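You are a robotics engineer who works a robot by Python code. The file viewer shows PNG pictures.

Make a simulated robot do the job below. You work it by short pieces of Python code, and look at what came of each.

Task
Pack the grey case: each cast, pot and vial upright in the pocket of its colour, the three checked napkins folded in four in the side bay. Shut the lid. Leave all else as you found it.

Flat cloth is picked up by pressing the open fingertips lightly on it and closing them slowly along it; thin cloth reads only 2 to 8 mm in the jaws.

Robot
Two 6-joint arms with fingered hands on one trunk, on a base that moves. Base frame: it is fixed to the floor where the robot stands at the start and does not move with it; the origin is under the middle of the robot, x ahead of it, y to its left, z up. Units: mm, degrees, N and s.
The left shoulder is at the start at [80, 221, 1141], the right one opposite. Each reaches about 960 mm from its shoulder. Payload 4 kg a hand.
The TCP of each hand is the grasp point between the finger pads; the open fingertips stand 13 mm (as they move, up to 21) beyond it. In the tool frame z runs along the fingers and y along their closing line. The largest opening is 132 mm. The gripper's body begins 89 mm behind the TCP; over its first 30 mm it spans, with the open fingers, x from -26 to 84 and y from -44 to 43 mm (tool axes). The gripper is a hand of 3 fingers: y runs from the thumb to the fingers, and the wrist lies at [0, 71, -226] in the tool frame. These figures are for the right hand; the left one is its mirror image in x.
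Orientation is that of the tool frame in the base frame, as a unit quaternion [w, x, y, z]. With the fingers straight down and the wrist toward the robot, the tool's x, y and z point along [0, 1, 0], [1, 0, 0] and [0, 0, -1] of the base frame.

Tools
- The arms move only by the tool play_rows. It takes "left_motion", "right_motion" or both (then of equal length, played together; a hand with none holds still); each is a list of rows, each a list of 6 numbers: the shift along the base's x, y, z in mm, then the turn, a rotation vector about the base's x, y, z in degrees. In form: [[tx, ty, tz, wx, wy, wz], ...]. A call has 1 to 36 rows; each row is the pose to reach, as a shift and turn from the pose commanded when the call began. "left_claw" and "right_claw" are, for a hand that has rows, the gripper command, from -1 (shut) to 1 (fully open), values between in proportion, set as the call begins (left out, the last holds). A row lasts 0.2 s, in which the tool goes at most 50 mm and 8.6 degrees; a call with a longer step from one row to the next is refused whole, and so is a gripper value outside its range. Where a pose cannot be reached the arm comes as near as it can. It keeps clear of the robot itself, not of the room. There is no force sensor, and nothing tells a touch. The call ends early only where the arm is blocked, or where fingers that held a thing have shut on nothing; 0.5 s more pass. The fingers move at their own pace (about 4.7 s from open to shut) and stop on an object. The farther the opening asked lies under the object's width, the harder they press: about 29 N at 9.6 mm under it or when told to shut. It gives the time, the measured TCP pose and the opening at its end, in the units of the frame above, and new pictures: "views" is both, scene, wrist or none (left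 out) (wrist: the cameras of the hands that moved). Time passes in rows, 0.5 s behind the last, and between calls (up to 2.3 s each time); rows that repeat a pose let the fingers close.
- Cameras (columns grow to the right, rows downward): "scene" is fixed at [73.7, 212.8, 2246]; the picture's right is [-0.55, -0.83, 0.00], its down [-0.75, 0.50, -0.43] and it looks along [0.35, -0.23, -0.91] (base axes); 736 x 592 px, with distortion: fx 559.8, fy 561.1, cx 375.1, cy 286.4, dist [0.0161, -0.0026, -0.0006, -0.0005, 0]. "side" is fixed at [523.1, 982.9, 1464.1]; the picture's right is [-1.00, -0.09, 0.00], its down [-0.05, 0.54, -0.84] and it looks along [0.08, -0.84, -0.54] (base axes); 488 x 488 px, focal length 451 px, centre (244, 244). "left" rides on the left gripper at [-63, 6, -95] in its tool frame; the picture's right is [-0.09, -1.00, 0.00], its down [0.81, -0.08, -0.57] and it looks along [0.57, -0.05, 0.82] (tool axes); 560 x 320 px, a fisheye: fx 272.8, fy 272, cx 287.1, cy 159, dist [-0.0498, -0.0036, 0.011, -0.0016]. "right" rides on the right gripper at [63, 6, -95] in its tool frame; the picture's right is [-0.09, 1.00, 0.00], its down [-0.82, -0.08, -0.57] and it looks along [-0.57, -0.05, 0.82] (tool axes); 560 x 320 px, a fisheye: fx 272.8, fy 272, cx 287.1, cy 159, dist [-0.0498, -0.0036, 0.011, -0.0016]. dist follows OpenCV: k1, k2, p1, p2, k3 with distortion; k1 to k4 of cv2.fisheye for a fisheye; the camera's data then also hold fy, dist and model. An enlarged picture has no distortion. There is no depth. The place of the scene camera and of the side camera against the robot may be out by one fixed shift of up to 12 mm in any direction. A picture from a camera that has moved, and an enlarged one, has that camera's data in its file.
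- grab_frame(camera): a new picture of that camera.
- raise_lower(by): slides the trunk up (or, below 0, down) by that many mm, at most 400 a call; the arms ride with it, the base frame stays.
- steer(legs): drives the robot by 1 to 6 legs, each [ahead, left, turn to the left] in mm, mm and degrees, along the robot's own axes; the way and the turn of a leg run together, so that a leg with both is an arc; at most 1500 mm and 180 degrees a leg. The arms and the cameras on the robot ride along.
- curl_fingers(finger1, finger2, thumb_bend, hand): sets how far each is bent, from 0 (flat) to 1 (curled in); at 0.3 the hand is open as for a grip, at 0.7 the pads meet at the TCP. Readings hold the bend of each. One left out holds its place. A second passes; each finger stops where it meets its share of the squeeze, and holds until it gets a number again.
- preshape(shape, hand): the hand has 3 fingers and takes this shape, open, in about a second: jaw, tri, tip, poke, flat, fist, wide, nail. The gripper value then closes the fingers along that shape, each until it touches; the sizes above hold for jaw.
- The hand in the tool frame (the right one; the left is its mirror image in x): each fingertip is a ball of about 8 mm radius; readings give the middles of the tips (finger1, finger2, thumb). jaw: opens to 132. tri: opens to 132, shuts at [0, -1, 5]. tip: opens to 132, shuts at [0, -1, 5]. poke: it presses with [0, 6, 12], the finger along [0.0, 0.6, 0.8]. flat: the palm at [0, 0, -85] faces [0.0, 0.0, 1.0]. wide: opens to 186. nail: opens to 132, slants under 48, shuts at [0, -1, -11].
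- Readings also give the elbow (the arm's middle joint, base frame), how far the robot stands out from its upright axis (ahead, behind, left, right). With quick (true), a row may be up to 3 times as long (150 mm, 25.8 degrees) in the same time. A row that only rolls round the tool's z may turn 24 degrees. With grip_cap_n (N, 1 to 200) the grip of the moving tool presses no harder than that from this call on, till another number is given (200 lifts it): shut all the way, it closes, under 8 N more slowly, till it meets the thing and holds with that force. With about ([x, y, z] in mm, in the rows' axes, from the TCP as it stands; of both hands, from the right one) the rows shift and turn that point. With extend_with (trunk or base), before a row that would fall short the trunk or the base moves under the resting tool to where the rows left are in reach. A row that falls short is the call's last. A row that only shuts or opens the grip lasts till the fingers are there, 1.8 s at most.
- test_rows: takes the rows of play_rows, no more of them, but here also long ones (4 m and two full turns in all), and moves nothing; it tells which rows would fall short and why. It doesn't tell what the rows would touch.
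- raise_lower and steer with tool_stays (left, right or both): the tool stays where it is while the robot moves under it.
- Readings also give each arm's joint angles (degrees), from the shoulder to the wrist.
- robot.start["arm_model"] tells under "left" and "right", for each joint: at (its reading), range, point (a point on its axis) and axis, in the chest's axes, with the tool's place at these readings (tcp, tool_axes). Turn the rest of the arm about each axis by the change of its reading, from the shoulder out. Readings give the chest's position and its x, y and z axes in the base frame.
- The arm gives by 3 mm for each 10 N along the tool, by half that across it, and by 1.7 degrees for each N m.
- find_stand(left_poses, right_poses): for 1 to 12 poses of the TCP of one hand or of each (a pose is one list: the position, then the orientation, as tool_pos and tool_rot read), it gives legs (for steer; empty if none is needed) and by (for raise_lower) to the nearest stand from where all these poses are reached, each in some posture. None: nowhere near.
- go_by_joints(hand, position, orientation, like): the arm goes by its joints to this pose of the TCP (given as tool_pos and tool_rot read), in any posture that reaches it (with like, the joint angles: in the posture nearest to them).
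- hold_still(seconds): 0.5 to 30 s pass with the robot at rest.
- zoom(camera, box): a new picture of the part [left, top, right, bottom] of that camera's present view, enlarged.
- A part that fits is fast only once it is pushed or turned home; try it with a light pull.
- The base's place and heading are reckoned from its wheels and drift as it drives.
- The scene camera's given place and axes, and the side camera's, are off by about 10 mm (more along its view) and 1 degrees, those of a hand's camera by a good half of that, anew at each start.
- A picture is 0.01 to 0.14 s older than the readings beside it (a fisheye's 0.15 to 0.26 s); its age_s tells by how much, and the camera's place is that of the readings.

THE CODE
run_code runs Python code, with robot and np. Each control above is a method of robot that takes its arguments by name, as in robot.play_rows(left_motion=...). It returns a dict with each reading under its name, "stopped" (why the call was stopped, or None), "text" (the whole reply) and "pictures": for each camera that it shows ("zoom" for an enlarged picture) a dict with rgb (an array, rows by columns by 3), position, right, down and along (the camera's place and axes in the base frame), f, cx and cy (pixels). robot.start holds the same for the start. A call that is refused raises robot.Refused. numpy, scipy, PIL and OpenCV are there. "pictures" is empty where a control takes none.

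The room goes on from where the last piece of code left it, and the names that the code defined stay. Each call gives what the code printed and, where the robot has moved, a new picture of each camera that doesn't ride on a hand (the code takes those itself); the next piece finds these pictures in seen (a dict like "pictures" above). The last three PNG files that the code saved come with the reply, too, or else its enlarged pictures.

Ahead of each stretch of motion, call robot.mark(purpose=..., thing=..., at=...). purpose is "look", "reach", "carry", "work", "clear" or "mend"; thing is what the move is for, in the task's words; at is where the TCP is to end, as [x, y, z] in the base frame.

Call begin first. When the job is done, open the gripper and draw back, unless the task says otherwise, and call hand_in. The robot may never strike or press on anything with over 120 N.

Request:
begin()

```text
The code runs in /workdir/runs/start0.
time_s: 0.0
left_tool_pos: [281.7, 428.7, 640.9]
left_tool_rot: [-0.004, 0.685, 0.685, 0.248]
left_gripper_width: 131.8
left_shape: jaw
left_bend: [0.3, 0.3, 0.3]
left_fingertips: [[-12.0, 74.0, 4.5], [12.0, 74.3, 5.1], [-0.1, -74.8, 3.9]]
left_joint angles: [33.3, -22.0, 0.0, 132.4, -29.3, -115.1, -37.7]
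left_elbow: [-8.0, 163.0, 779.0]
right_tool_pos: [275.1, -201.1, 1227.0]
right_tool_rot: [0.001, 0.708, 0.706, -0.001]
right_gripper_width: 131.8
right_shape: jaw
right_bend: [0.3, 0.3, 0.3]
right_fingertips: [[11.5, 73.5, 4.7], [-12.2, 74.3, 5.0], [-0.5, -75.0, 4.2]]
right_joint angles: [-4.3, 82.2, 0.0, 123.2, -3.0, 114.7, 2.1]
right_elbow: [456.0, -193.0, 1128.0]
trunk travel left (down, up): [-394.0, 446.0]
robot x, y, heading: [3.0, -0.9, -0.2]
stands out: [530.0, 290.0, 450.0, 300.0]
chest position: [2.1, 0.2, 1141.2]
chest axes: [[1.0, 0.0, -0.0018], [0.0, 1.0, -0.0002], [0.0018, 0.0002, 1.0]]
at 0 s; pictures: scene, side
```

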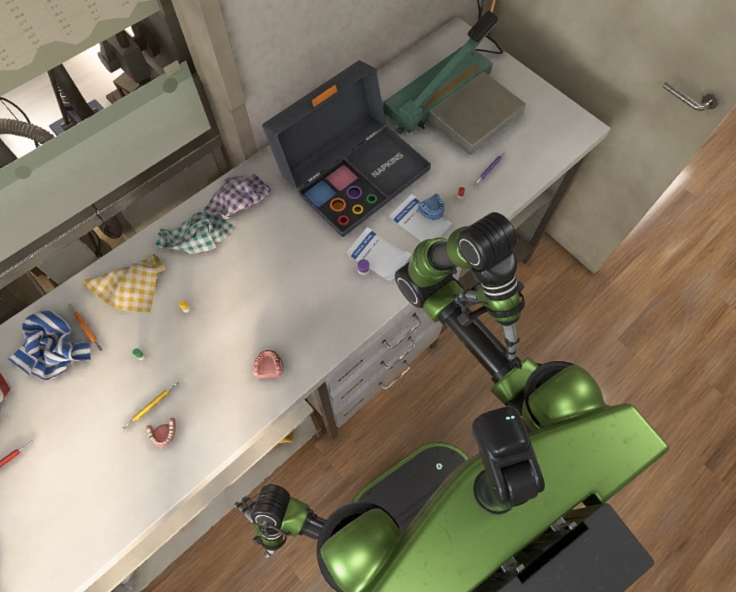

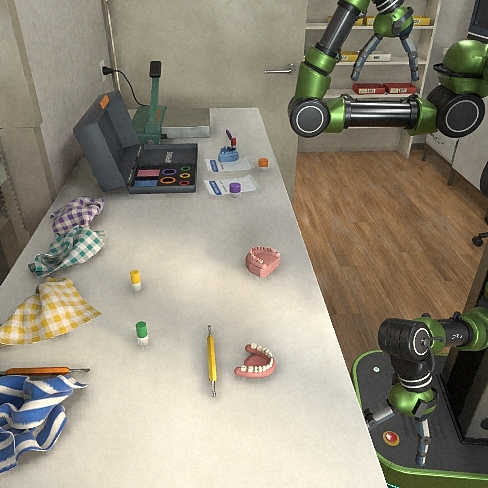

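```python
import json
print(robot.start.keys())
print({k:v for k,v in robot.start.items() if k not in ('pictures','text')})
for c,p in robot.start['pictures'].items():
    print(c,{k:(v if k!='rgb' else v.shape) for k,v in p.items()})
from PIL import Image
z=robot.zoom(camera='scene',box=[250,50,450,250])
print(z.keys()); print({k:(v if k!='rgb' else v.shape) for k,v in z['pictures']['zoom'].items()})
z2=robot.zoom(camera='side',box=[70,80,220,230])
z3=robot.zoom(camera='scene',box=[330,140,520,300])
```

```text
dict_keys(['stopped', 'text', 'time_s', 'left_tool_pos', 'left_tool_rot', 'left_gripper_width', 'left_shape', 'left_bend', 'left_fingertips', 'left_joint angles', 'left_elbow', 'right_tool_pos', 'right_tool_rot', 'right_gripper_width', 'right_shape', 'right_bend', 'right_fingertips', 'right_joint angles', 'right_elbow', 'trunk travel left (down, up)', 'robot x, y, heading', 'stands out', 'chest position', 'chest axes', 'pictures', 'arm_model'])
{'stopped': None, 'time_s': 0.0, 'left_tool_pos': [281.7, 428.7, 640.9], 'left_tool_rot': [-0.004, 0.685, 0.685, 0.248], 'left_gripper_width': 131.8, 'left_shape': 'jaw', 'left_bend': [0.3, 0.3, 0.3], 'left_fingertips': [[-12.0, 74.0, 4.5], [12.0, 74.3, 5.1], [-0.1, -74.8, 3.9]], 'left_joint angles': [33.3, -22.0, 0.0, 132.4, -29.3, -115.1, -37.7], 'left_elbow': [-8.0, 163.0, 779.0], 'right_tool_pos': [275.1, -201.1, 1227.0], 'right_tool_rot': [0.001, 0.708, 0.706, -0.001], 'right_gripper_width': 131.8, 'right_shape': 'jaw', 'right_bend': [0.3, 0.3, 0.3], 'right_fingertips': [[11.5, 73.5, 4.7], [-12.2, 74.3, 5.0], [-0.5, -75.0, 4.2]], 'right_joint angles': [-4.3, 82.2, 0.0, 123.2, -3.0, 114.7, 2.1], 'right_elbow': [456.0, -193.0, 1128.0], 'trunk travel left (down, up)': [-394.0, 446.0], 'robot x, y, heading': [3.0, -0.9,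 -0.2], 'stands out': [530.0, 290.0, 450.0, 300.0], 'chest position': [2.1, 0.2, 1141.2], 'chest axes': [[1.0, 0.0, -0.0018], [0.0, 1.0, -0.0002], [0.0018, 0.0002, 1.0]], 'arm_model': {'left': {'at': [33.32, -21.98, 0.0, 132.38, -29.35, -115.1, -37.66], 'range': [[-107.0, 107.0], [-66.0, 124.0], [0.0, 0.0], [2.0, 147.0], [-164.0, 164.0], [-115.0, 115.0], [-172.0, 172.0]], 'point': [[77.7, 220.6, 103.9], [77.9, 220.6, 0.3], [42.9, 197.5, -104.1], [-9.3, 162.9, -361.8], [87.5, 226.5, -359.0], [269.5, 346.3, -277.6], [245.4, 367.5, -339.7]], 'axis': [[-0.0018, -0.0002, 1.0], [0.5494, -0.8356, 0.0009], [0.0, 0.0, 0.0], [0.5494, -0.8356, 0.0009], [-0.7825, -0.5148, -0.3502], [0.6225, -0.6344, -0.4583], [0.3444, -0.3038, 0.8883]], 'slides': [False, False, False, False, False, False, False], 'tcp': [279.4, 428.5, -499.0], 'tool_axes': [[-0.0634, 0.9365, 0.3449], [0.9389, -0.0611, 0.3387], [0.3382, 0.3453, -0.8754]]}, 'right': {'at': [-4.27, 82.24, 0.0, 123.24, -3.01, 114.7, 2.09], 'range': [[-107.0, 107.0], [-66.0, 124.0], [0.0, 0.0], [2.0, 147.0], [-164.0, 164.0], [-115.0, 115.0], [-172.0, 172.0]], 'point': [[77.7, -221.1, 103.8], [77.9, -221.0, 0.2], [189.1, -212.7, -14.7], [453.6, -193.0, -12.1], [440.6, -194.0, 103.0], [340.4, -201.5, 312.8], [295.7, -201.4, 259.0]], 'axis': [[0.0018, 0.0002, -1.0], [0.0744, -0.9972, 0.0], [0.0, 0.0, 0.0], [0.0744, -0.9972, 0.0], [-0.4306, -0.0322, 0.902], [0.027, -0.9994, -0.0227], [-0.6397, 0.0002, -0.7686]], 'slides': [False, False, False, False, False, False, False], 'tcp': [270.6, -201.5, 86.9], 'tool_axes': [[0.001, 1.0, -0.0005], [1.0, -0.001, 0.004], [0.004, -0.0006, -1.0]]}}}
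scene {'position': array([  73.7,  212.8, 2246. ]), 'right': array([-0.5523, -0.8336,  0.    ]), 'down': array([-0.7546,  0.5   , -0.4251]), 'along': array([ 0.3543, -0.2348, -0.9052]), 'f': 559.8, 'cx': 375.1, 'cy': 286.4, 'fy': 561.1, 'dist': array([ 0.0161, -0.0026, -0.0006, -0.0005,  0.    ]), 'model': 'radial', 'age_s': 0.075, 'rgb': (592, 736, 3)}
right {'position': array([ 281. , -136.9, 1322.6]), 'right': array([ 9.957e-01, -9.280e-02, -5.000e-04]), 'down': array([-0.0755, -0.8141,  0.5757]), 'along': array([-0.0538, -0.5732, -0.8176]), 'f': 272.8, 'cx': 287.1, 'cy': 159.0, 'fy': 272.0, 'dist': array([-0.0498, -0.0036,  0.011 , -0.0016]), 'model': 'fisheye', 'age_s': 0.232, 'rgb': (320, 560, 3)}
left {'position': array([259.2, 335.9, 704.2]), 'right': array([-0.9306, -0.0267, -0.3651]), 'down': array([-0.3144,  0.5689,  0.7599]), 'along': array([ 0.1874,  0.822 , -0.5377]), 'f': 272.8, 'cx': 287.1, 'cy': 159.0, 'fy': 272.0, 'dist': array([-0.0498, -0.0036,  0.011 , -0.0016]), 'model': 'fisheye', 'age_s': 0.238, 'rgb': (320, 560, 3)}
side {'position': array([ 523.1,  982.9, 1464.1]), 'right': array([-0.9955, -0.0948,  0.    ]), 'down': array([-0.0514,  0.5394, -0.8405]), 'along': array([ 0.0797, -0.8367, -0.5419]), 'f': 450.6, 'cx': 244.0, 'cy': 244.0, 'age_s': 0.114, 'rgb': (488, 488, 3)}
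dict_keys(['stopped', 'text', '2.96 times; it has an f, cx and cy of its own', 'pictures'])
{'position': array([  73.7,  212.8, 2246. ]), 'right': array([-0.5523, -0.8336,  0.    ]), 'down': array([-0.7546,  0.5   , -0.4251]), 'along': array([ 0.3543, -0.2348, -0.9052]), 'f': 1658.2, 'cx': 442.0, 'cy': 696.1, 'age_s': 0.075, 'rgb': (589, 736, 3)}
at 0 s; pictures: 002_zoom.png, 003_zoom.png, 004_zoom.png
```

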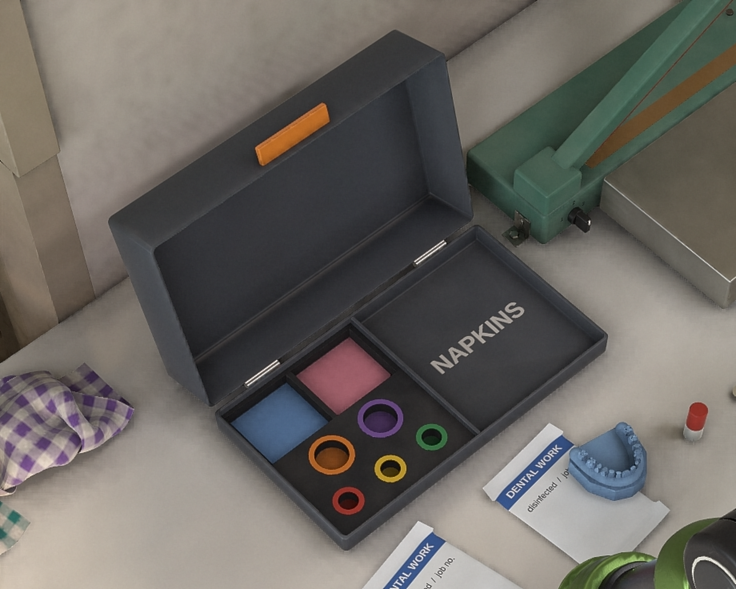

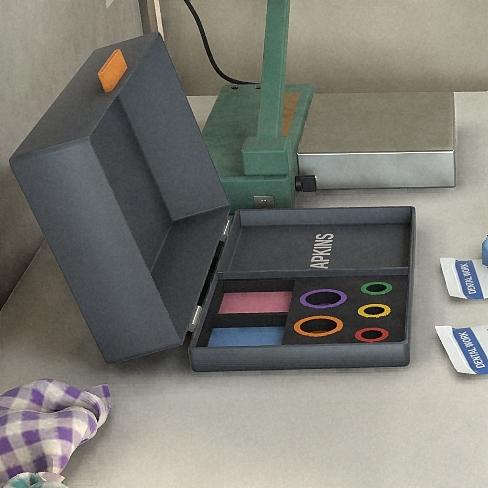

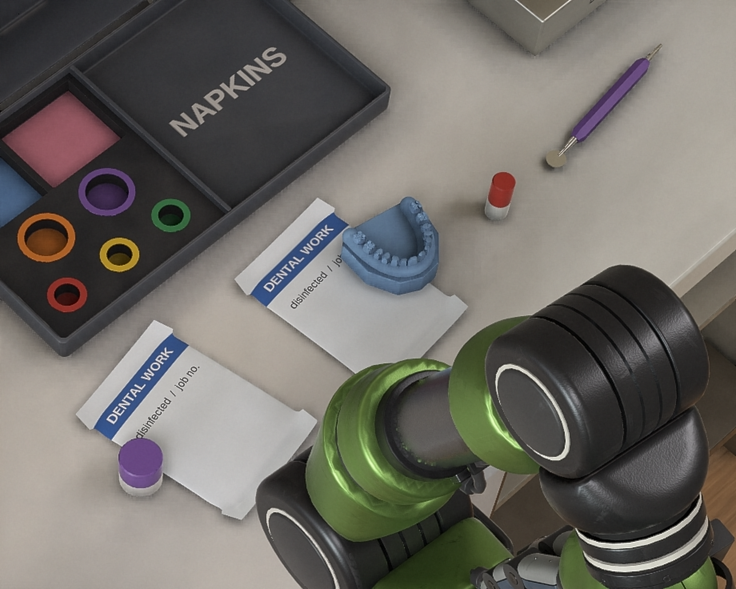

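```python
z=robot.zoom(camera='scene',box=[70,160,290,340])
z2=robot.zoom(camera='scene',box=[100,290,320,470])
z3=robot.zoom(camera='side',box=[0,180,180,360])
```

```text
at 0 s; pictures: 005_zoom.png, 006_zoom.png, 007_zoom.png
```

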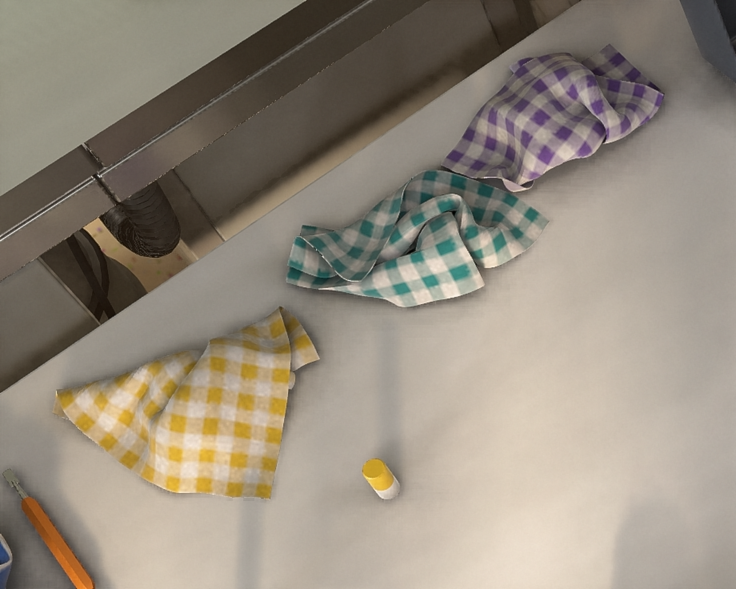

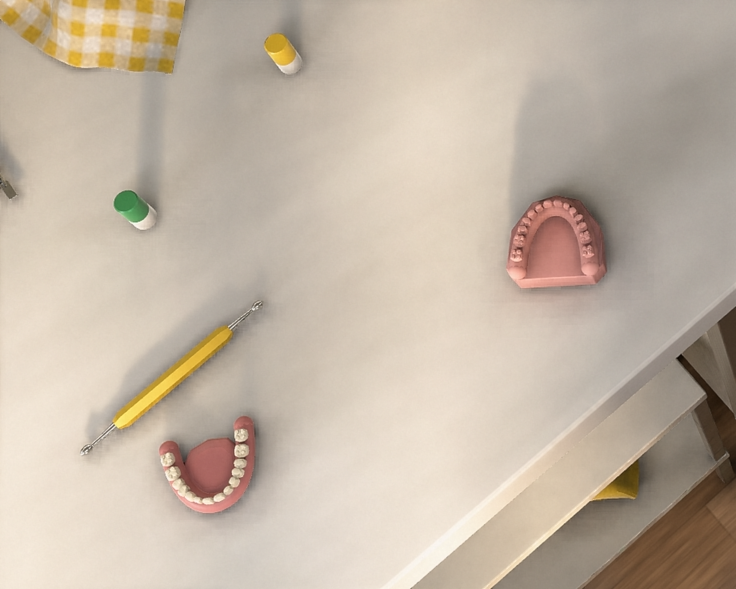

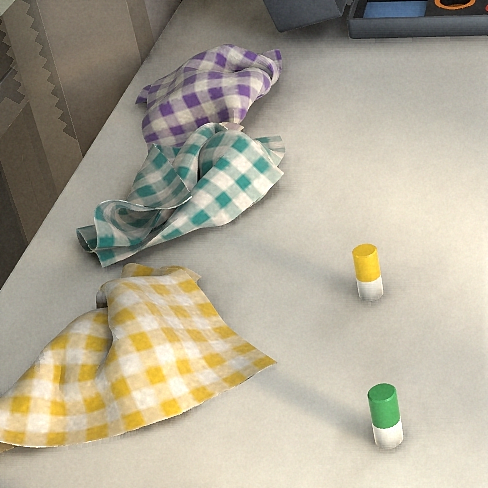

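```python
z=robot.zoom(camera='side',box=[195,120,285,210])
z2=robot.zoom(camera='side',box=[220,220,310,310])
z3=robot.zoom(camera='side',box=[100,260,190,350])
```

```text
at 0 s; pictures: 008_zoom.png, 009_zoom.png, 010_zoom.png
```

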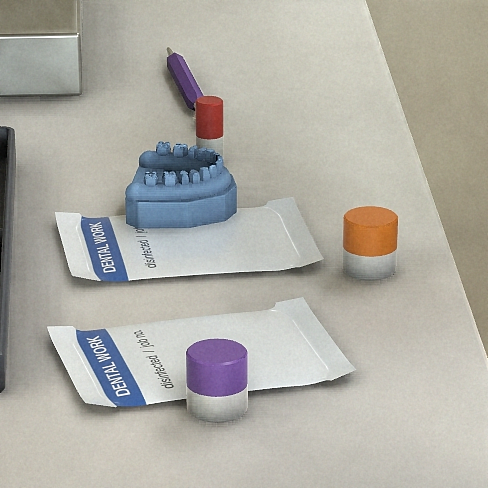

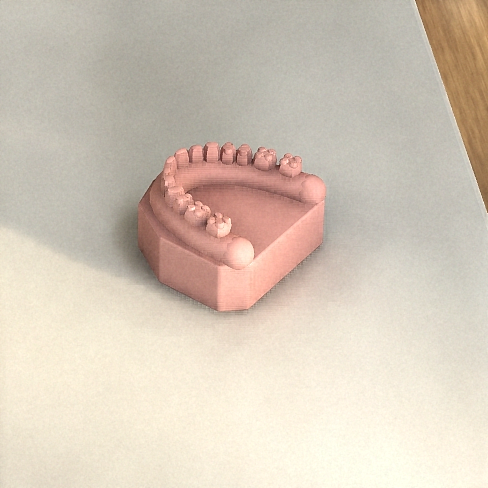

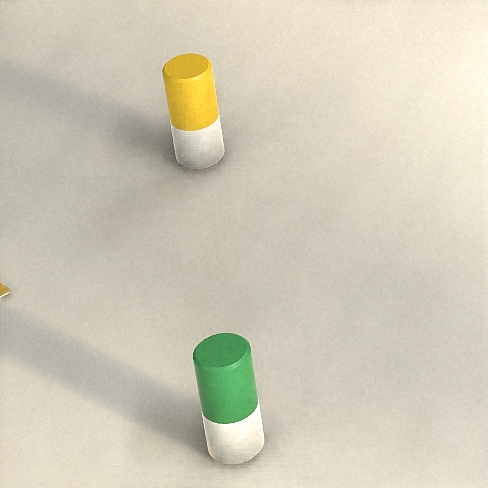

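```python
lib = r'''
import numpy as np, cv2
from PIL import Image, ImageDraw
from scipy.spatial.transform import Rotation as Rot
def camR(p): return np.array([p['right'],p['down'],p['along']],float)
def Kof(p): return np.array([[p['f'],0,p['cx']],[0,p.get('fy',p['f']),p['cy']],[0,0,1.]])
def ray(p,uv):
    uv=np.array(uv,float).reshape(-1,1,2); K=Kof(p)
    m=p.get('model')
    if m=='fisheye': n=cv2.fisheye.undistortPoints(uv,K,np.array(p['dist'],float))
    elif m=='radial': n=cv2.undistortPoints(uv,K,np.array(p['dist'],float))
    else: n=(uv-[p['cx'],p['cy']])/[K[0,0],K[1,1]]
    n=n.reshape(-1,2); d=np.c_[n,np.ones(len(n))]@camR(p)
    return d/np.linalg.norm(d,axis=1,keepdims=True)
def proj(p,X):
    X=np.array(X,float).reshape(-1,3); c=(X-np.array(p['position']))@camR(p).T; K=Kof(p); m=p.get('model')
    if m=='fisheye':
        r=np.hypot(c[:,0],c[:,1]); th=np.arctan2(r,c[:,2]); k=p['dist']
        td=th*(1+k[0]*th**2+k[1]*th**4+k[2]*th**6+k[3]*th**8); s=td/np.maximum(r,1e-9)
        return np.c_[c[:,0]*s*K[0,0]+K[0,2],c[:,1]*s*K[1,1]+K[1,2]]
    x=c[:,0]/c[:,2]; y=c[:,1]/c[:,2]
    if m=='radial':
        k1,k2,p1,p2,k3=p['dist']; r2=x*x+y*y; s=1+k1*r2+k2*r2**2+k3*r2**3
        x,y=x*s+2*p1*x*y+p2*(r2+2*x*x), y*s+p1*(r2+2*y*y)+2*p2*x*y
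    return np.c_[x*K[0,0]+K[0,2],y*K[1,1]+K[1,2]]
def onz(p,uv,z):
    d=ray(p,uv); o=np.array(p['position'],float); t=(z-o[2])/d[:,2]
    r=o+d*t[:,None]
    return r[0] if np.ndim(uv)==1 else r
def tri(*obs):
    A=np.zeros((3,3)); b=np.zeros(3); L=[]
    for p,uv in obs:
        d=ray(p,uv)[0]; o=np.array(p['position'],float); M=np.eye(3)-np.outer(d,d); A+=M; b+=M@o; L.append((M,o))
    X=np.linalg.solve(A,b)
    return X,[float(np.linalg.norm(M@(X-o))) for M,o in L]
def q2R(q): return Rot.from_quat([q[1],q[2],q[3],q[0]])
def R2q(R):
    q=R.as_quat(); return [float(q[3]),float(q[0]),float(q[1]),float(q[2])]
def save(a,name,scale=1):
    im=Image.fromarray(np.asarray(a).astype(np.uint8))
    if scale!=1: im=im.resize((int(im.width*scale),int(im.height*scale)),Image.LANCZOS)
    im.save(name)
def ortho(p,x0,x1,y0,y1,z,s=2.0,grid=50):
    # top view: up = +x, left = +y
    H=int((x1-x0)*s); W=int((y1-y0)*s)
    xx=x1-(np.arange(H)+.5)/s; yy=y1-(np.arange(W)+.5)/s
    X,Y=np.meshgrid(xx,yy,indexing='ij')
    uv=proj(p,np.c_[X.ravel(),Y.ravel(),np.full(X.size,z)]).reshape(H,W,2).astype(np.float32)
    im=cv2.remap(np.ascontiguousarray(p['rgb']),uv[...,0],uv[...,1],cv2.INTER_CUBIC)
    if grid: im=drawgrid(im,x0,x1,y0,y1,s,grid)
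    return im
def drawgrid(im,x0,x1,y0,y1,s,grid):
    ov=im.copy()
    for x in range(int(np.ceil(x0/grid))*grid,int(x1)+1,grid):
        r=int((x1-x)*s); cv2.line(ov,(0,r),(im.shape[1],r),(255,0,0),1)
    for y in range(int(np.ceil(y0/grid))*grid,int(y1)+1,grid):
        c=int((y1-y)*s); cv2.line(ov,(c,0),(c,im.shape[0]),(255,0,0),1)
    im=cv2.addWeighted(im,.72,ov,.28,0)
    for x in range(int(np.ceil(x0/grid))*grid,int(x1)+1,grid):
        cv2.putText(im,str(x),(2,int((x1-x)*s)-2),0,.38,(0,0,255),1,cv2.LINE_AA)
    for y in range(int(np.ceil(y0/grid))*grid,int(y1)+1,grid):
        cv2.putText(im,str(y),(int((y1-y)*s)+2,11),0,.38,(0,0,255),1,cv2.LINE_AA)
    return im
np.set_printoptions(precision=1,suppress=True,linewidth=160)
'''
open('lib.py','w').write(lib); exec(lib)
def Z(cam,box): return robot.zoom(camera=cam,box=box)['pictures']['zoom']
def G(cam): return robot.grab_frame(camera=cam)['pictures'][cam]
S0=robot.start['pictures']['scene']; D0=robot.start['pictures']['side']
zA=Z('scene',[250,50,450,250]); zB=Z('side',[70,80,220,230]); zC=Z('scene',[330,140,520,300])
zE=Z('scene',[100,290,320,470]); zF=Z('side',[195,120,285,210]); zG=Z('side',[100,260,190,350]); zH=Z('side',[220,220,310,310])
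for n,a,b in [('orange ring',(331,454),(318,326)),('purple ring',(380,418),(323,298)),('red ring',(348,500),(372,335)),('yel ring',(390,468),(374,311)),('green ring',(431,436),(376,288)),
  ('case FL top',(346,541),(408,345)),('case FR top',(606,337),(414,207)),('case BL top',(217,414),(190,349)),('lid top L',(109,219),(10,160)),('lid top R',(397,30),(97,48)),('lid rim R',(444,55),(160,33)),('lid rim L',(153,250),(89,139))]:
    print(n,*tri((zA,a),(zB,b)))
print('purple top',*tri((zC,(140,457)),(zF,(217,352))))
print('red top',*tri((zC,(503,181)),(zF,(209,101))))
print('yellow top',*tri((zE,(276,44)),(zG,(187,66))))
print('green top',*tri((zE,(126,201)),(zG,(221,350))))
print('pouch corner',*tri((zC,(235,279)),(zF,(72,277))))
print('pouch corner',*tri((zC,(76,414)),(zF,(84,403))))
print('pouch corner',*tri((zC,(318,413)),(zF,(303,298))))
save(G('right')['rgb'],'r.png',2); save(G('left')['rgb'],'l.png',2)
```

```text
orange ring [ 859.3 -184.   916.2] [4.516949699796308, 4.516949699796368]
purple ring [ 869.  -245.1  915.7] [4.08007368431678, 4.080073684316447]
red ring [ 807.6 -170.3  916. ] [4.2347848495587606, 4.234784849558666]
yel ring [ 816.5 -222.6  914.9] [3.990882118856786, 3.9908821188566135]
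green ring [ 825.5 -275.   914.5] [3.979765763160963, 3.979765763160934]
case FL top [ 769.8 -144.1  920.1] [3.45270787736922, 3.452707877369093]
case FR top [ 826.7 -481.7  917.2] [3.3007716778979614, 3.3007716778978957]
case BL top [ 953.6 -115.3  922.7] [5.072453889465798, 5.072453889465863]
lid top L [1071.7  -99.1 1090.1] [7.153883665306295, 7.153883665306247]
lid top R [1126.9 -437.8 1087.3] [5.737989737276709, 5.737989737276451]
lid rim R [1065.  -449.9 1099.9] [5.404193231749451, 5.404193231749692]
lid rim L [1008.5 -110.3 1104.8] [6.461091769665908, 6.461091769665938]
purple top [ 656.7 -137.3  931.3] [2.389792851573104, 2.389792851573058]
red top [ 701.9 -496.8  933.2] [2.159794296465998, 2.1597942964660084]
yellow top [803.1 307.1 951.4] [4.752369333608749, 4.752369333608799]
green top [747.1 452.9 955.8] [4.356329305486843, 4.3563293054867405]
pouch corner [ 757.2 -288.5  902.4] [2.804742095410857, 2.8047420954111715]
pouch corner [ 723.8 -124.2  906. ] [2.4823313008625876, 2.4823313008626964]
pouch corner [ 625.7 -274.   902.2] [4.2550360882647675, 4.255036088264887]
at 0 s; pictures: r.png, l.png
```

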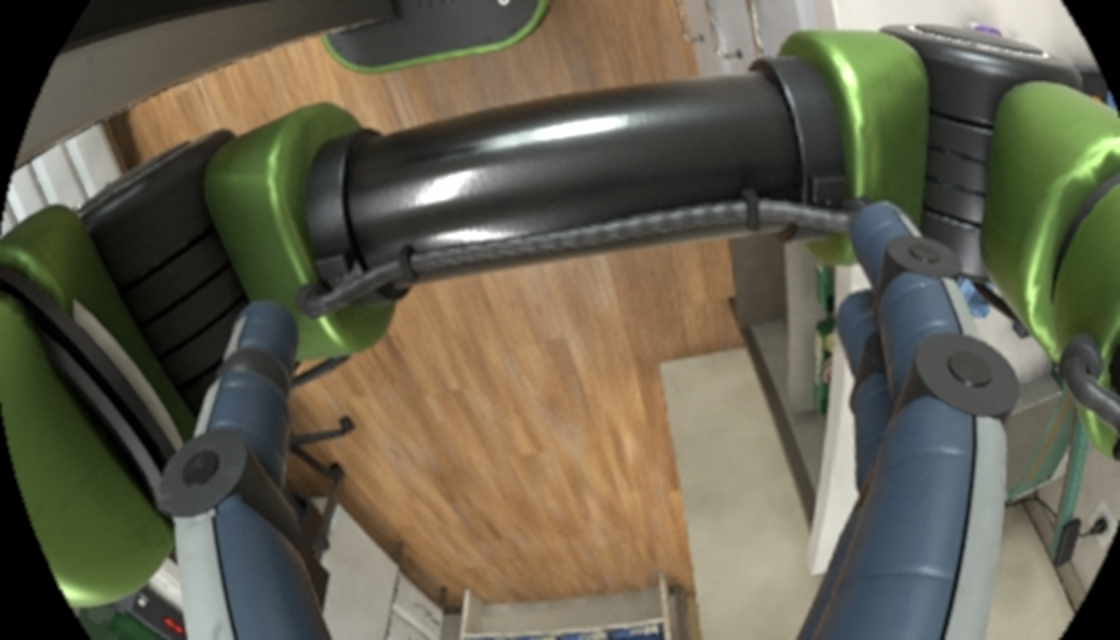

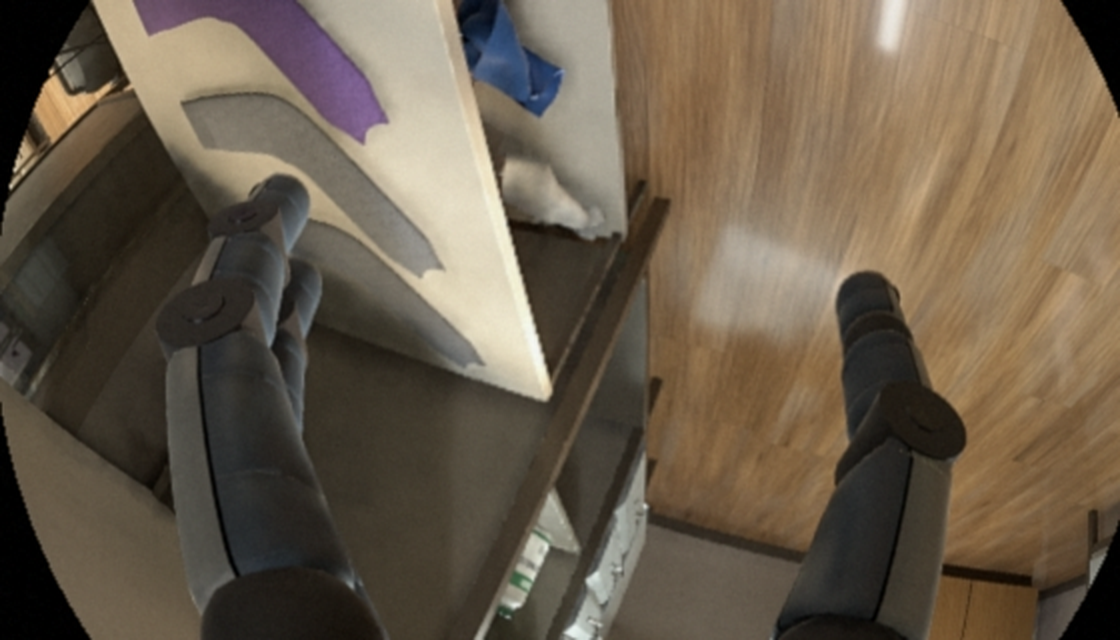

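```python
save(ortho(S0,300,1250,-950,1000,897,s=0.8,grid=100),'o1.png')
save(ortho(D0,300,1250,-950,1000,897,s=0.8,grid=100),'o2.png')
print(robot.start['text'])
```

```text
time_s: 0.0
left_tool_pos: [281.7, 428.7, 640.9]
left_tool_rot: [-0.004, 0.685, 0.685, 0.248]
left_gripper_width: 131.8
left_shape: jaw
left_bend: [0.3, 0.3, 0.3]
left_fingertips: [[-12.0, 74.0, 4.5], [12.0, 74.3, 5.1], [-0.1, -74.8, 3.9]]
left_joint angles: [33.3, -22.0, 0.0, 132.4, -29.3, -115.1, -37.7]
left_elbow: [-8.0, 163.0, 779.0]
right_tool_pos: [275.1, -201.1, 1227.0]
right_tool_rot: [0.001, 0.708, 0.706, -0.001]
right_gripper_width: 131.8
right_shape: jaw
right_bend: [0.3, 0.3, 0.3]
right_fingertips: [[11.5, 73.5, 4.7], [-12.2, 74.3, 5.0], [-0.5, -75.0, 4.2]]
right_joint angles: [-4.3, 82.2, 0.0, 123.2, -3.0, 114.7, 2.1]
right_elbow: [456.0, -193.0, 1128.0]
trunk travel left (down, up): [-394.0, 446.0]
robot x, y, heading: [3.0, -0.9, -0.2]
stands out: [530.0, 290.0, 450.0, 300.0]
chest position: [2.1, 0.2, 1141.2]
chest axes: [[1.0, 0.0, -0.0018], [0.0, 1.0, -0.0002], [0.0018, 0.0002, 1.0]]
at 0 s; pictures: o1.png, o2.png
```

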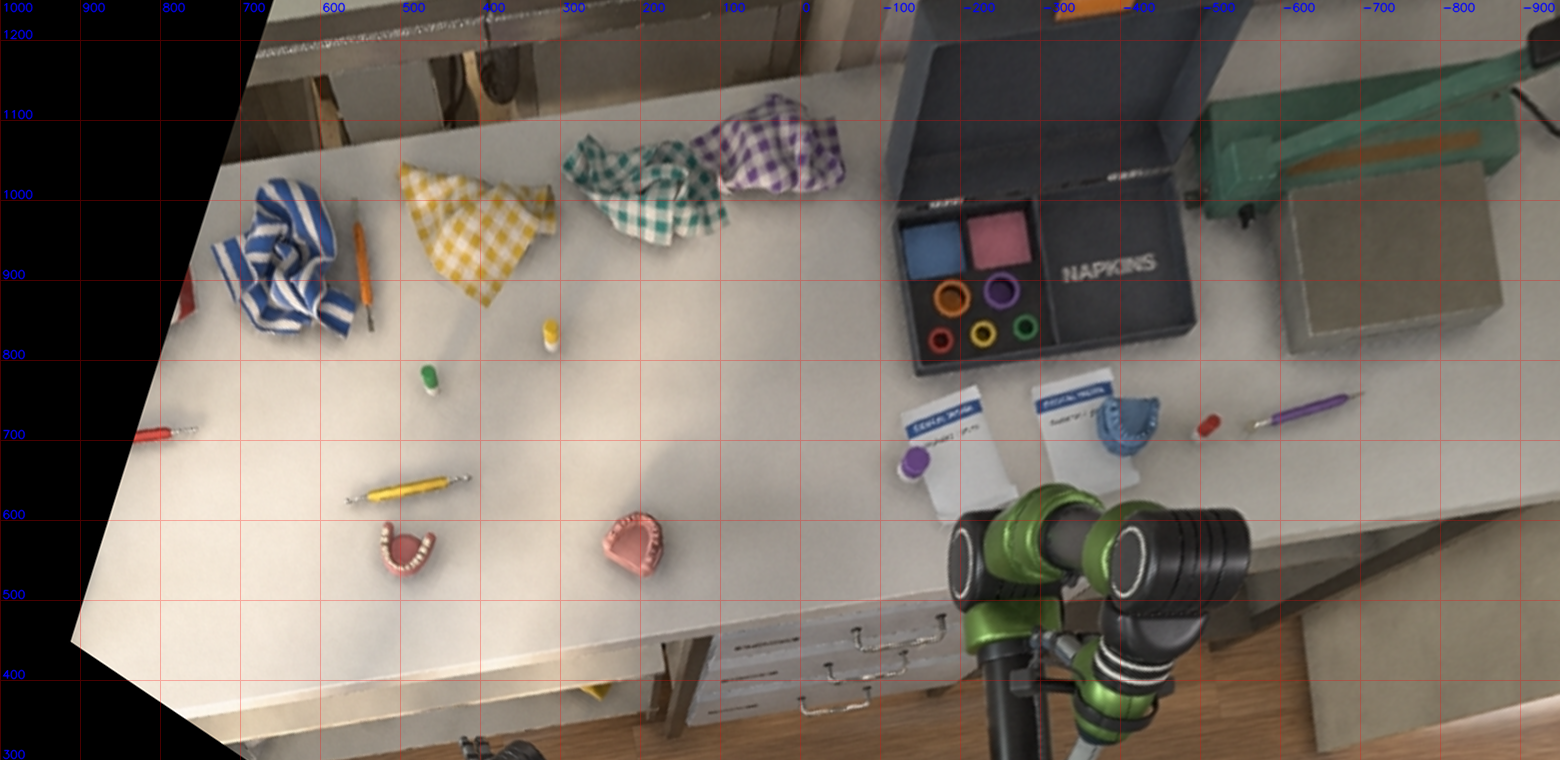

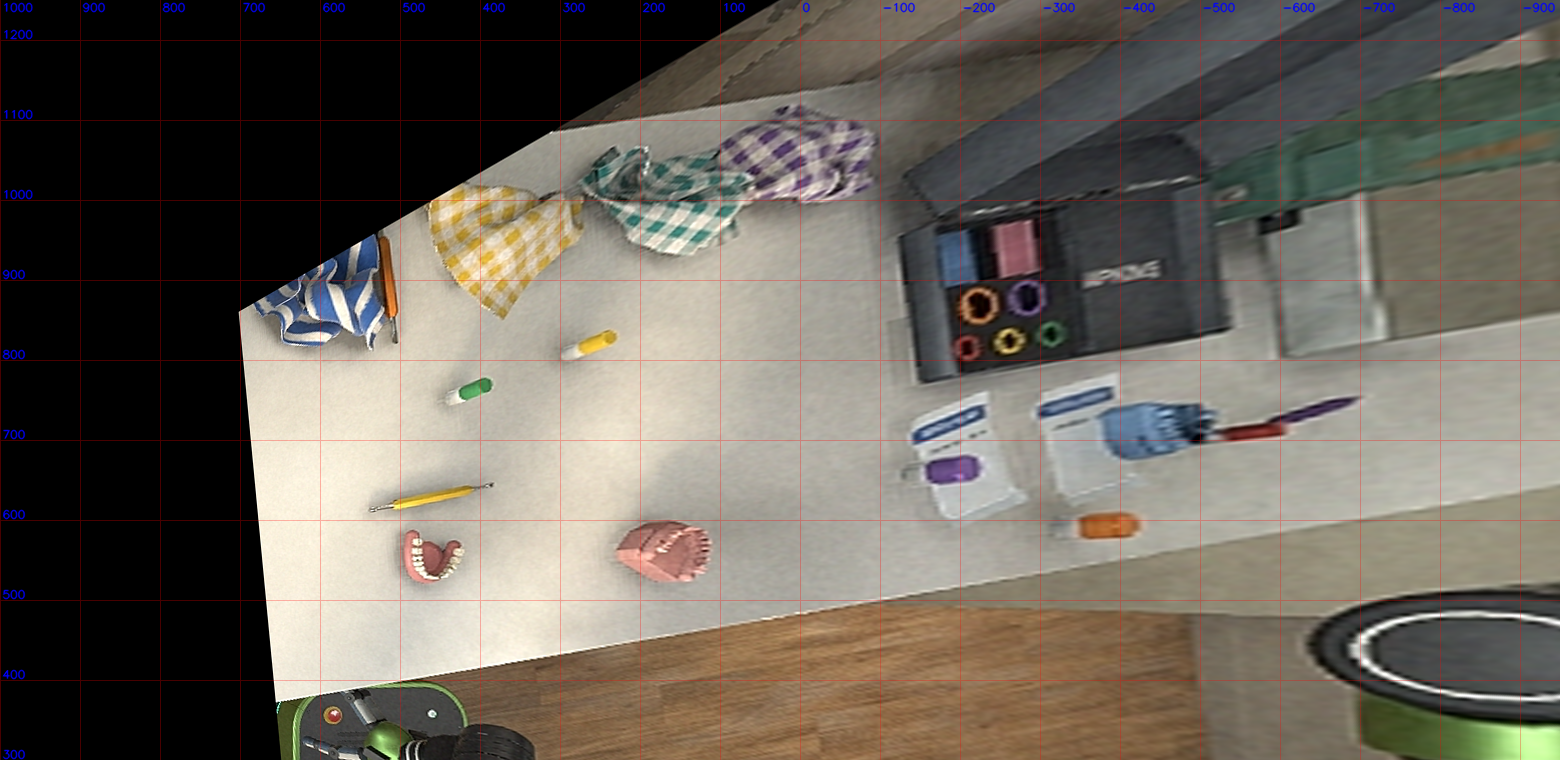

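```python
lib2 = r'''
from scipy.optimize import least_squares
AM=robot.start['arm_model']
def fk(h,q,full=False):
    m=AM[h]; R=np.eye(3); t=np.zeros(3); pts=[]
    for i in range(7):
        p=np.array(m['point'][i]); pts.append(R@p+t)
        if i==2: continue
        a=np.array(m['axis'][i]); a=a/np.linalg.norm(a)
        Ri=Rot.from_rotvec(a*np.radians(q[i]-m['at'][i])).as_matrix()
        t=R@(p-Ri@p)+t; R=R@Ri
    P=R@np.array(m['tcp'])+t; A=R@np.array(m['tool_axes']).T
    return (P,A,np.array(pts)) if full else (P,A)
def ik(h,P,A,q0):
    m=AM[h]; idx=[0,1,3,4,5,6]; lo=np.array([m['range'][i][0] for i in idx]); hi=np.array([m['range'][i][1] for i in idx])
    def f(x):
        q=np.zeros(7); q[idx]=x; p,a=fk(h,q)
        return np.r_[p-P,Rot.from_matrix(A.T@a).as_rotvec()*300]
    s=least_squares(f,np.clip(np.array(q0,float)[idx],lo+1e-3,hi-1e-3),bounds=(lo,hi),max_nfev=60,xtol=1e-6,ftol=1e-6)
    q=np.zeros(7); q[idx]=s.x
    return q,float(np.linalg.norm(s.fun))
def Rz(a): return Rot.from_euler('z',a,degrees=True).as_matrix()
def Rv(v): return Rot.from_rotvec(np.radians(np.array(v,float))).as_matrix()
DOWN=np.array([[0,1,0],[1,0,0],[0,0,-1.]]).T
def tool(yaw,tilt=0,tdir=0):
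    # yaw: heading of tool y (thumb->fingers); tilt: fingers lean toward heading tdir
    ax=np.array([np.sin(np.radians(tdir)),-np.cos(np.radians(tdir)),0])
    return Rv(ax*tilt)@Rz(yaw)@DOWN
'''
open('lib2.py','w').write(lib2); exec(lib2)
for h in ('left','right'):
    P,A,pts=fk(h,robot.start[h+'_joint angles'],True)
    print(h,P,'\n',np.round(A,2).tolist(), np.round(q2R(robot.start[h+'_tool_rot']).as_matrix(),2).tolist())
    print(fk(h,[0,0,0,0,0,0,0],True))
z1=Z('scene',[330,400,500,540]); z2=Z('side',[340,330,488,488]); z3=Z('scene',[250,260,480,460])
```

```text
left [ 279.5  428.1 -499. ] 
 [[-0.06, 0.94, 0.34], [0.94, -0.06, 0.34], [0.34, 0.34, -0.88]] [[-0.06, 0.94, 0.33], [0.94, -0.06, 0.35], [0.35, 0.33, -0.88]]
(array([ 170.4,  220.7, -934.8]), array([[-0. ,  0.8,  0.6],
       [ 1. ,  0. ,  0. ],
       [ 0. ,  0.6, -0.8]]), array([[  77.7,  220.6,  103.9],
       [  77.9,  220.6,    0.3],
       [  78.1,  220.6, -112.2],
       [ 116.5,  220.7, -374.6],
       [  78.8,  220.6, -484.2],
       [  79.2,  220.7, -716.7],
       [  79.3,  220.7, -786.7]]))
right [ 270.7 -201.4   86.9] 
 [[0.0, 1.0, 0.0], [1.0, -0.0, -0.0], [-0.0, 0.0, -1.0]] [[0.0, 1.0, -0.0], [1.0, -0.0, -0.0], [-0.0, 0.0, -1.0]]
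(array([ 170.5, -220.9, -935. ]), array([[-0. ,  0.8,  0.6],
       [ 1. , -0. ,  0. ],
       [ 0. ,  0.6, -0.8]]), array([[  77.7, -221.1,  103.8],
       [  77.9, -221. ,    0.2],
       [  78.2, -221. , -112.3],
       [ 116.6, -221. , -374.8],
       [  78.8, -221. , -484.3],
       [  79.3, -221. , -716.9],
       [  79.5, -220.9, -786.8]]))
at 0 s; pictures: 020_zoom.png, 021_zoom.png, 022_zoom.png
```

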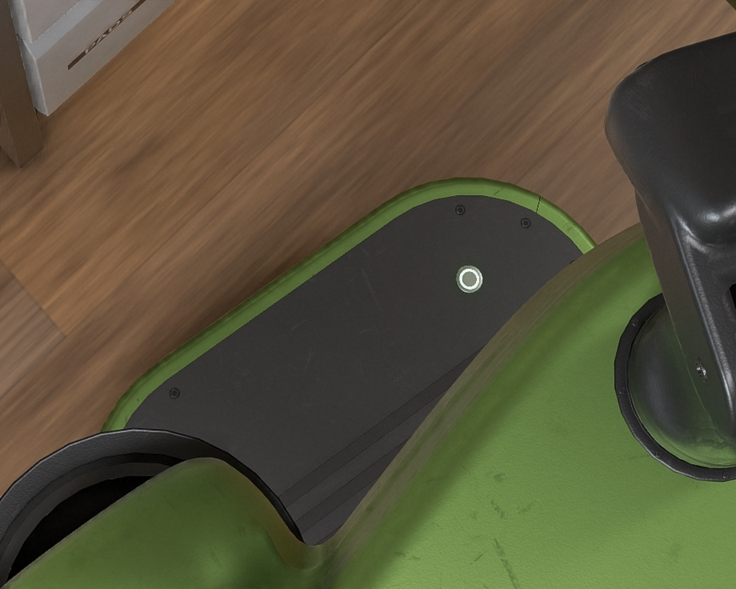

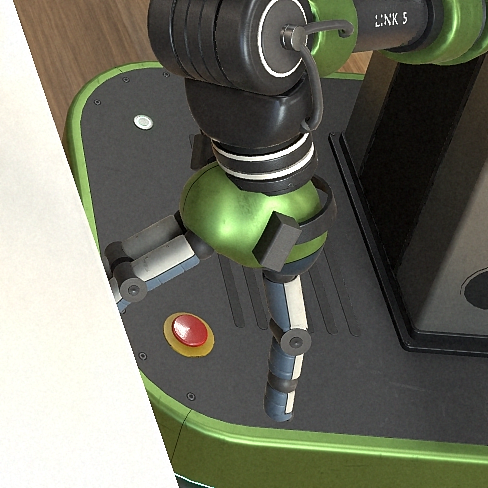

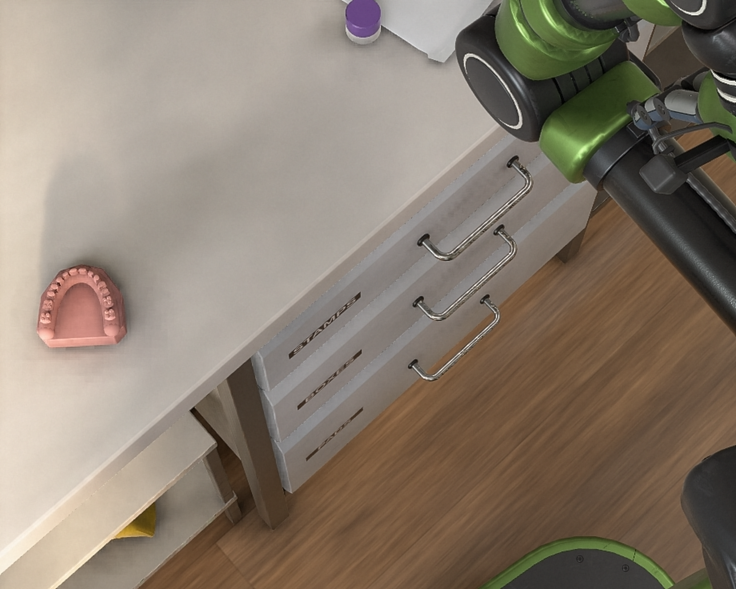

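```python
X,e=tri((z1,(469,279)),(z2,(144,122))); print(X,e)
zb=X[2]
print(onz(z1,[(160,362),(280,272),(400,192),(460,178),(540,195),(592,240)],zb))
print('leg foot',onz(z3,[(272,527),(567,262),(233,522)],0))
for z in (885,890):
    E=onz(z3,[(0,560),(250,347),(490,133)],z); print(E, np.degrees(np.arctan2(E[-1,0]-E[0,0],E[0,1]-E[-1,1])))
E=onz(D0,[(383,480),(300,230),(260,112)],888); print(E, np.degrees(np.arctan2(E[-1,0]-E[0,0],E[0,1]-E[-1,1])))
# handles: intersect with vertical plane of drawer front
TH=9.5
U=np.array([np.cos(np.radians(TH)),np.sin(np.radians(TH)),0]);V=np.array([-U[1],U[0],0])
def onu(p,uv,u):
    d=ray(p,uv)[0];o=p['position'];t=(u-o@U)/(d@U);return o+t*d
def uvz(X): X=np.array(X); return np.stack([X@U,X@V,X[...,2]],-1)
print(uvz(onz(z3,[(272,527),(567,262)],0)))
for u in (490,500,520):
    print(u,[uvz(onu(z3,p,u)) for p in [(423,238),(418,300),(413,363),(290,492),(256,355)]])
```

```text
[ 171.2 -110.   275. ] [3.5407624847811907, 3.5407624847812995]
[[ 251.8  131.7  275. ]
 [ 255.9   14.4  275. ]
 [ 253.6 -102.   275. ]
 [ 235.7 -149.2  275. ]
 [ 189.  -195.3  275. ]
 [ 137.7 -208.8  275. ]]
leg foot [[ 494.4  134.5    0. ]
 [ 577.3 -410.8    0. ]
 [ 528.7  174.4    0. ]]
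[[ 426.8  360.3  885. ]
 [ 465.7  102.5  885. ]
 [ 515.1 -179.   885. ]] 9.304248059514169
[[ 425.5  359.7  890. ]
 [ 464.3  103.   890. ]
 [ 513.5 -177.5  890. ]] 9.304248059514167
[[ 373.9  640.7  888. ]
 [ 475.7   16.5  888. ]
 [ 638.9 -961.7  888. ]] 9.387913651846741
[[ 509.8   51.     0. ]
 [ 501.6 -500.4    0. ]]
490 [array([ 490. , -193.1,  713.6]), array([ 490. , -189.4,  521.6]), array([ 490. , -184.7,  279.1]), array([490. ,  20.6, 203.1]), array([490. ,  14.4, 800.2])]
500 [array([ 500. , -203.4,  673.5]), array([ 500. , -199.5,  476.5]), array([ 500. , -194.7,  227.6]), array([500. ,  16. , 149.6]), array([500. ,   9.6, 762.4])]
520 [array([ 520. , -223.8,  593.3]), array([ 520. , -219.7,  386.3]), array([ 520. , -214.8,  124.7]), array([520. ,   6.7,  42.7]), array([520. ,  -0. , 686.7])]
at 0 s; pictures: none, as the robot has not moved
```

```python
TH=9.35
U=np.array([np.cos(np.radians(TH)),np.sin(np.radians(TH)),0]);V=np.array([-U[1],U[0],0])
def reach(h,p,yaw,stand,tilt=0,tdir=0):
    P=np.array(p,float)-np.array(stand,float); A=tool(yaw,tilt,tdir)
    best=None
    for q0 in ([0,40,0,60,0,90,0],[0,40,0,60,40,90,90],[0,40,0,60,-40,90,-90],[0,40,0,60,0,60,160],[0,40,0,60,0,60,-160]):
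        q,e=ik(h,P,A,q0)
        if best is None or e<best[1]-1e-3: best=(q,e)
        if e<0.5:break
    return best
T={'right':[('bluecast',(628,-516,910),0),('bluecast',(628,-516,910),90),('bluepocket',(880,-312,925),90),('bluepocket hi',(880,-312,1020),90),('redvial',(610,-606,925),90),('orange',(521,-432,925),90),('orange',(521,-432,925),0),('redpock',(768,-301,935),90),('redpock',(768,-301,935),0),('bay',(830,-525,915),90),('bay',(830,-525,915),0),('purple nap',(1050,-145,900),90),('purple nap',(1050,-145,900),140),('teal',(1000,-50,900),120),('work',(560,-100,900),0),('work',(560,-100,900),90),('work',(850,-100,900),0),('work',(850,-100,900),90),('work hi',(800,-100,1180),90),('lid',(1040,-450,1110),150)],
 'left':[('pink',(596,108,910),-30),('pinkpocket',(880,-398,925),-90),('pinkpocket hi',(880,-398,1020),-90),('green',(811,323,925),-90),('greenpock',(769,-407,935),-90),('yel nap',(1080,320,900),-120),('teal',(1060,100,900),-120),('work',(560,140,900),0),('work',(560,140,900),-90),('work',(850,140,900),0),('work',(850,140,900),-90),('work hi',(800,140,1180),-90)]}
for stand in [(160,-130,1340),(160,-130,1440)]:
    print(stand)
    for h in T:
        for n,p,y in T[h]:
            q,e=reach(h,p,y,stand); el=fk(h,q,True)[2][3]+stand
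            print(' ',h,n,y,np.round(q),round(e),'elbow',np.round(el))
```

```text
(160, -130, 1340)
  right bluecast 0 [ 24.   4.   0. 103. 160. 115. 143.] 183 elbow [ 295. -376.  968.]
  right bluecast 90 [ 14.   9.   0. 115. 139. 108.  58.] 0 elbow [ 332. -373.  976.]
  right bluepocket 90 [-10.  49.   0.  52. 139. 105.  90.] 0 elbow [ 542. -299. 1123.]
  right bluepocket hi 90 [-10.  53.   0.  60. 136. 114.  81.] 0 elbow [ 556. -297. 1145.]
  right redvial 90 [ 26.  12.   0. 114. 144. 102.  48.] 0 elbow [ 342. -402.  981.]
  right orange 90 [   3.   -8.    0.  136.  -45. -115. -118.] 11 elbow [ 222. -350.  964.]
  right orange 0 [ 21. -26.   0. 134. 164. 115. 149.] 191 elbow [ 114. -304.  987.]
  right redpock 90 [ -12.   30.    0.   87.  -45. -115.  -99.] 19 elbow [ 451. -304. 1033.]
  right redpock 0 [  -4.   70.    0.    2. -164.  115. -169.] 108 elbow [ 603. -329. 1251.]
  right bay 90 [ 10.  39.   0.  69. 140.  98.  71.] 0 elbow [ 498. -396. 1071.]
  right bay 0 [ 14.  71.   0.   5. 164. 115. 162.] 32 elbow [ 595. -439. 1256.]
  right purple nap 90 [-19.  69.   0.  12. 143.  81. 115.] 130 elbow [ 583. -236. 1242.]
  right purple nap 140 [ -18.   68.    0.   12.  -40.  -54. -105.] 87 elbow [ 582. -239. 1234.]
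  right teal 120 [-26.  68.   0.  12. -41. -71. -83.] 96 elbow [ 563. -191. 1237.]
  right work 0 [ -38.    3.    0.  106. -150.  115. -124.] 153 elbow [ 282. -317.  967.]
  right work 90 [-40.   5.   0. 107. 143. 115. 109.] 122 elbow [ 290. -307.  970.]
  right work 0 [ -20.   67.    0.   14. -164.  115. -157.] 31 elbow [ 576. -229. 1226.]
  right work 90 [-28.  67.   0.  12. 145.  98. 119.] 2 elbow [ 556. -183. 1228.]
  right work hi 90 [-29.  94.   0.   2. 142. 115. 106.] 59 elbow [ 563. -171. 1402.]
  right lid 150 [   5.   84.    0.   12.  -19.  -58. -150.] 18 elbow [ 613. -383. 1337.]
  left pink -30 [  4.  -9.   0. 119. 153. 115. 129.] 169 elbow [215.  89. 964.]
  left pinkpocket -90 [-41.  71.   0.  12. 150.  96. 132.] 119 elbow [ 515. -150. 1255.]
  left pinkpocket hi -90 [-41.  78.   0.  12. 149. 103. 128.] 107 elbow [ 520. -155. 1298.]
  left green -90 [ 16.  38.   0.  72. 142.  96.  65.] 0 elbow [ 489.  162. 1069.]
  left greenpock -90 [-47.  71.   0.  12. 153. 105. 135.] 61 elbow [ 489. -177. 1254.]
  left yel nap -120 [ 12.  68.   0.  12. 142.  46.  67.] 109 elbow [ 592.  167. 1235.]
  left teal -120 [ -3.  68.   0.  12. 139.  58.  79.] 79 elbow [ 599.   69. 1235.]
  left work 0 [ 11. -19.   0. 124. 164. 115. 158.] 192 elbow [155.  75. 973.]
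  left work -90 [ -3.  -4.   0. 127. 135. 115.  69.] 12 elbow [248.  90. 964.]
  left work 0 [  2.  69.   0.   6. 164. 115. 170.] 73 elbow [ 601.  105. 1242.]
  left work -90 [ -2.  40.   0.  64. 139. 102.  82.] 0 elbow [ 509.   81. 1079.]
  left work hi -90 [ -3.  51.   0.  87. 125. 115.  52.] 80 elbow [ 554.   75. 1136.]
(160, -130, 1440)
  right bluecast 0 [ 22.  12.   0.  81. 163. 115. 150.] 118 elbow [ 345. -394. 1082.]
  right bluecast 90 [ 14.   4.   0. 104. 141.  95.  68.] 0 elbow [ 300. -366. 1069.]
  right bluepocket 90 [-10.  52.   0.  29. 141.  90. 103.] 0 elbow [ 552. -297. 1239.]
  right bluepocket hi 90 [-10.  49.   0.  51. 139. 104.  91.] 0 elbow [ 542. -299. 1223.]
  right redvial 90 [ 26.   6.   0. 103. 145.  89.  58.] 0 elbow [ 310. -386. 1072.]
  right orange 90 [  2. -14.   0. 124. 138. 104.  75.] 0 elbow [ 187. -349. 1067.]
  right orange 0 [ 18. -18.   0. 117. 164. 115. 154.] 138 elbow [ 160. -326. 1072.]
  right redpock 90 [-13.  26.   0.  76. 139. 108.  91.] 0 elbow [ 435. -306. 1122.]
  right redpock 0 [  -3.   60.    0.   11. -164.  115. -169.] 85 elbow [ 580. -332. 1284.]
  right bay 90 [ 10.  37.   0.  55. 141.  85.  81.] 0 elbow [ 492. -395. 1165.]
  right bay 0 [ 14.  55.   0.  22. 164. 114. 162.] 39 elbow [ 559. -430. 1259.]
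  right purple nap 90 [-18.  62.   0.  12. 142.  74. 120.] 156 elbow [ 570. -241. 1300.]
  right purple nap 140 [-18.  61.   0.  12. -44. -47. -98.] 116 elbow [ 568. -245. 1291.]
  right teal 120 [-26.  61.   0.  12. -43. -63. -77.] 123 elbow [ 551. -199. 1294.]
  right work 0 [ -36.    8.    0.   88. -154.  115. -133.] 91 elbow [ 311. -299. 1074.]
  right work 90 [-42.   8.   0.  91. 147. 115. 119.] 64 elbow [ 304. -292. 1074.]
  right work 0 [ -20.   60.    0.   13. -164.  104. -160.] 59 elbow [ 561. -235. 1284.]
  right work 90 [-28.  59.   0.  12. 145.  89. 124.] 31 elbow [ 541. -192. 1282.]
  right work hi 90 [-30.  86.   0.   2. 144. 113. 113.] 55 elbow [ 565. -164. 1450.]
  right lid 150 [   5.   76.    0.   12.  -20.  -50. -147.] 24 elbow [ 609. -383. 1385.]
  left pink -30 [  2.  -4.   0. 102. 157. 115. 137.] 111 elbow [ 252.   91. 1064.]
  left pinkpocket -90 [-41.  64.   0.  12. 151.  88. 135.] 142 elbow [ 506. -141. 1312.]
  left pinkpocket hi -90 [-41.  71.   0.  12. 150.  96. 132.] 120 elbow [ 515. -149. 1353.]
  left green -90 [ 16.  36.   0.  59. 141.  84.  75.] 0 elbow [ 480.  159. 1159.]
  left greenpock -90 [-47.  64.   0.  12. 154.  96. 139.] 84 elbow [ 480. -167. 1309.]
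  left yel nap -120 [ 12.  61.   0.  12. 137.  39.  74.] 138 elbow [ 577.  165. 1293.]
  left teal -120 [ -3.  61.   0.  12. 136.  50.  86.] 107 elbow [ 583.   71. 1291.]
  left work 0 [ 10. -11.   0. 106. 164. 115. 161.] 137 elbow [ 207.   85. 1065.]
  left work -90 [ -4.  -8.   0. 115. 138. 105.  82.] 0 elbow [ 222.   92. 1064.]
  left work 0 [  2.  53.   0.  26. 164. 115. 170.] 78 elbow [ 559.  103. 1243.]
  left work -90 [ -2.  40.   0.  47. 140.  89.  93.] 0 elbow [ 510.   81. 1180.]
  left work hi -90 [ -2.  42.   0.  88. 131. 115.  61.] 44 elbow [ 518.   81. 1189.]
at 0 s; pictures: none, as the robot has not moved
```

```python
def zoomat(cam,X,half):
    p=S0 if cam=='scene' else D0
    c=proj(p,X)[0]; 
    return Z(cam,[float(c[0]-half),float(c[1]-half),float(c[0]+half),float(c[1]+half)])
a=zoomat('scene',[570,205,905],49); b=zoomat('scene',[705,-405,905],49); c=zoomat('scene',[870,-215,910],55)
save(np.hstack([ortho(a,510,630,145,265,908,s=5,grid=20),ortho(b,645,765,-465,-345,908,s=5,grid=20)]),'o1.png')
save(ortho(c,760,990,-330,-100,915,s=4,grid=20),'o2.png')
d=zoomat('side',[870,-215,910],40)
save(d['rgb'],'o3.png',2)
```

```text
at 0 s; pictures: o1.png, o2.png, o3.png
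```

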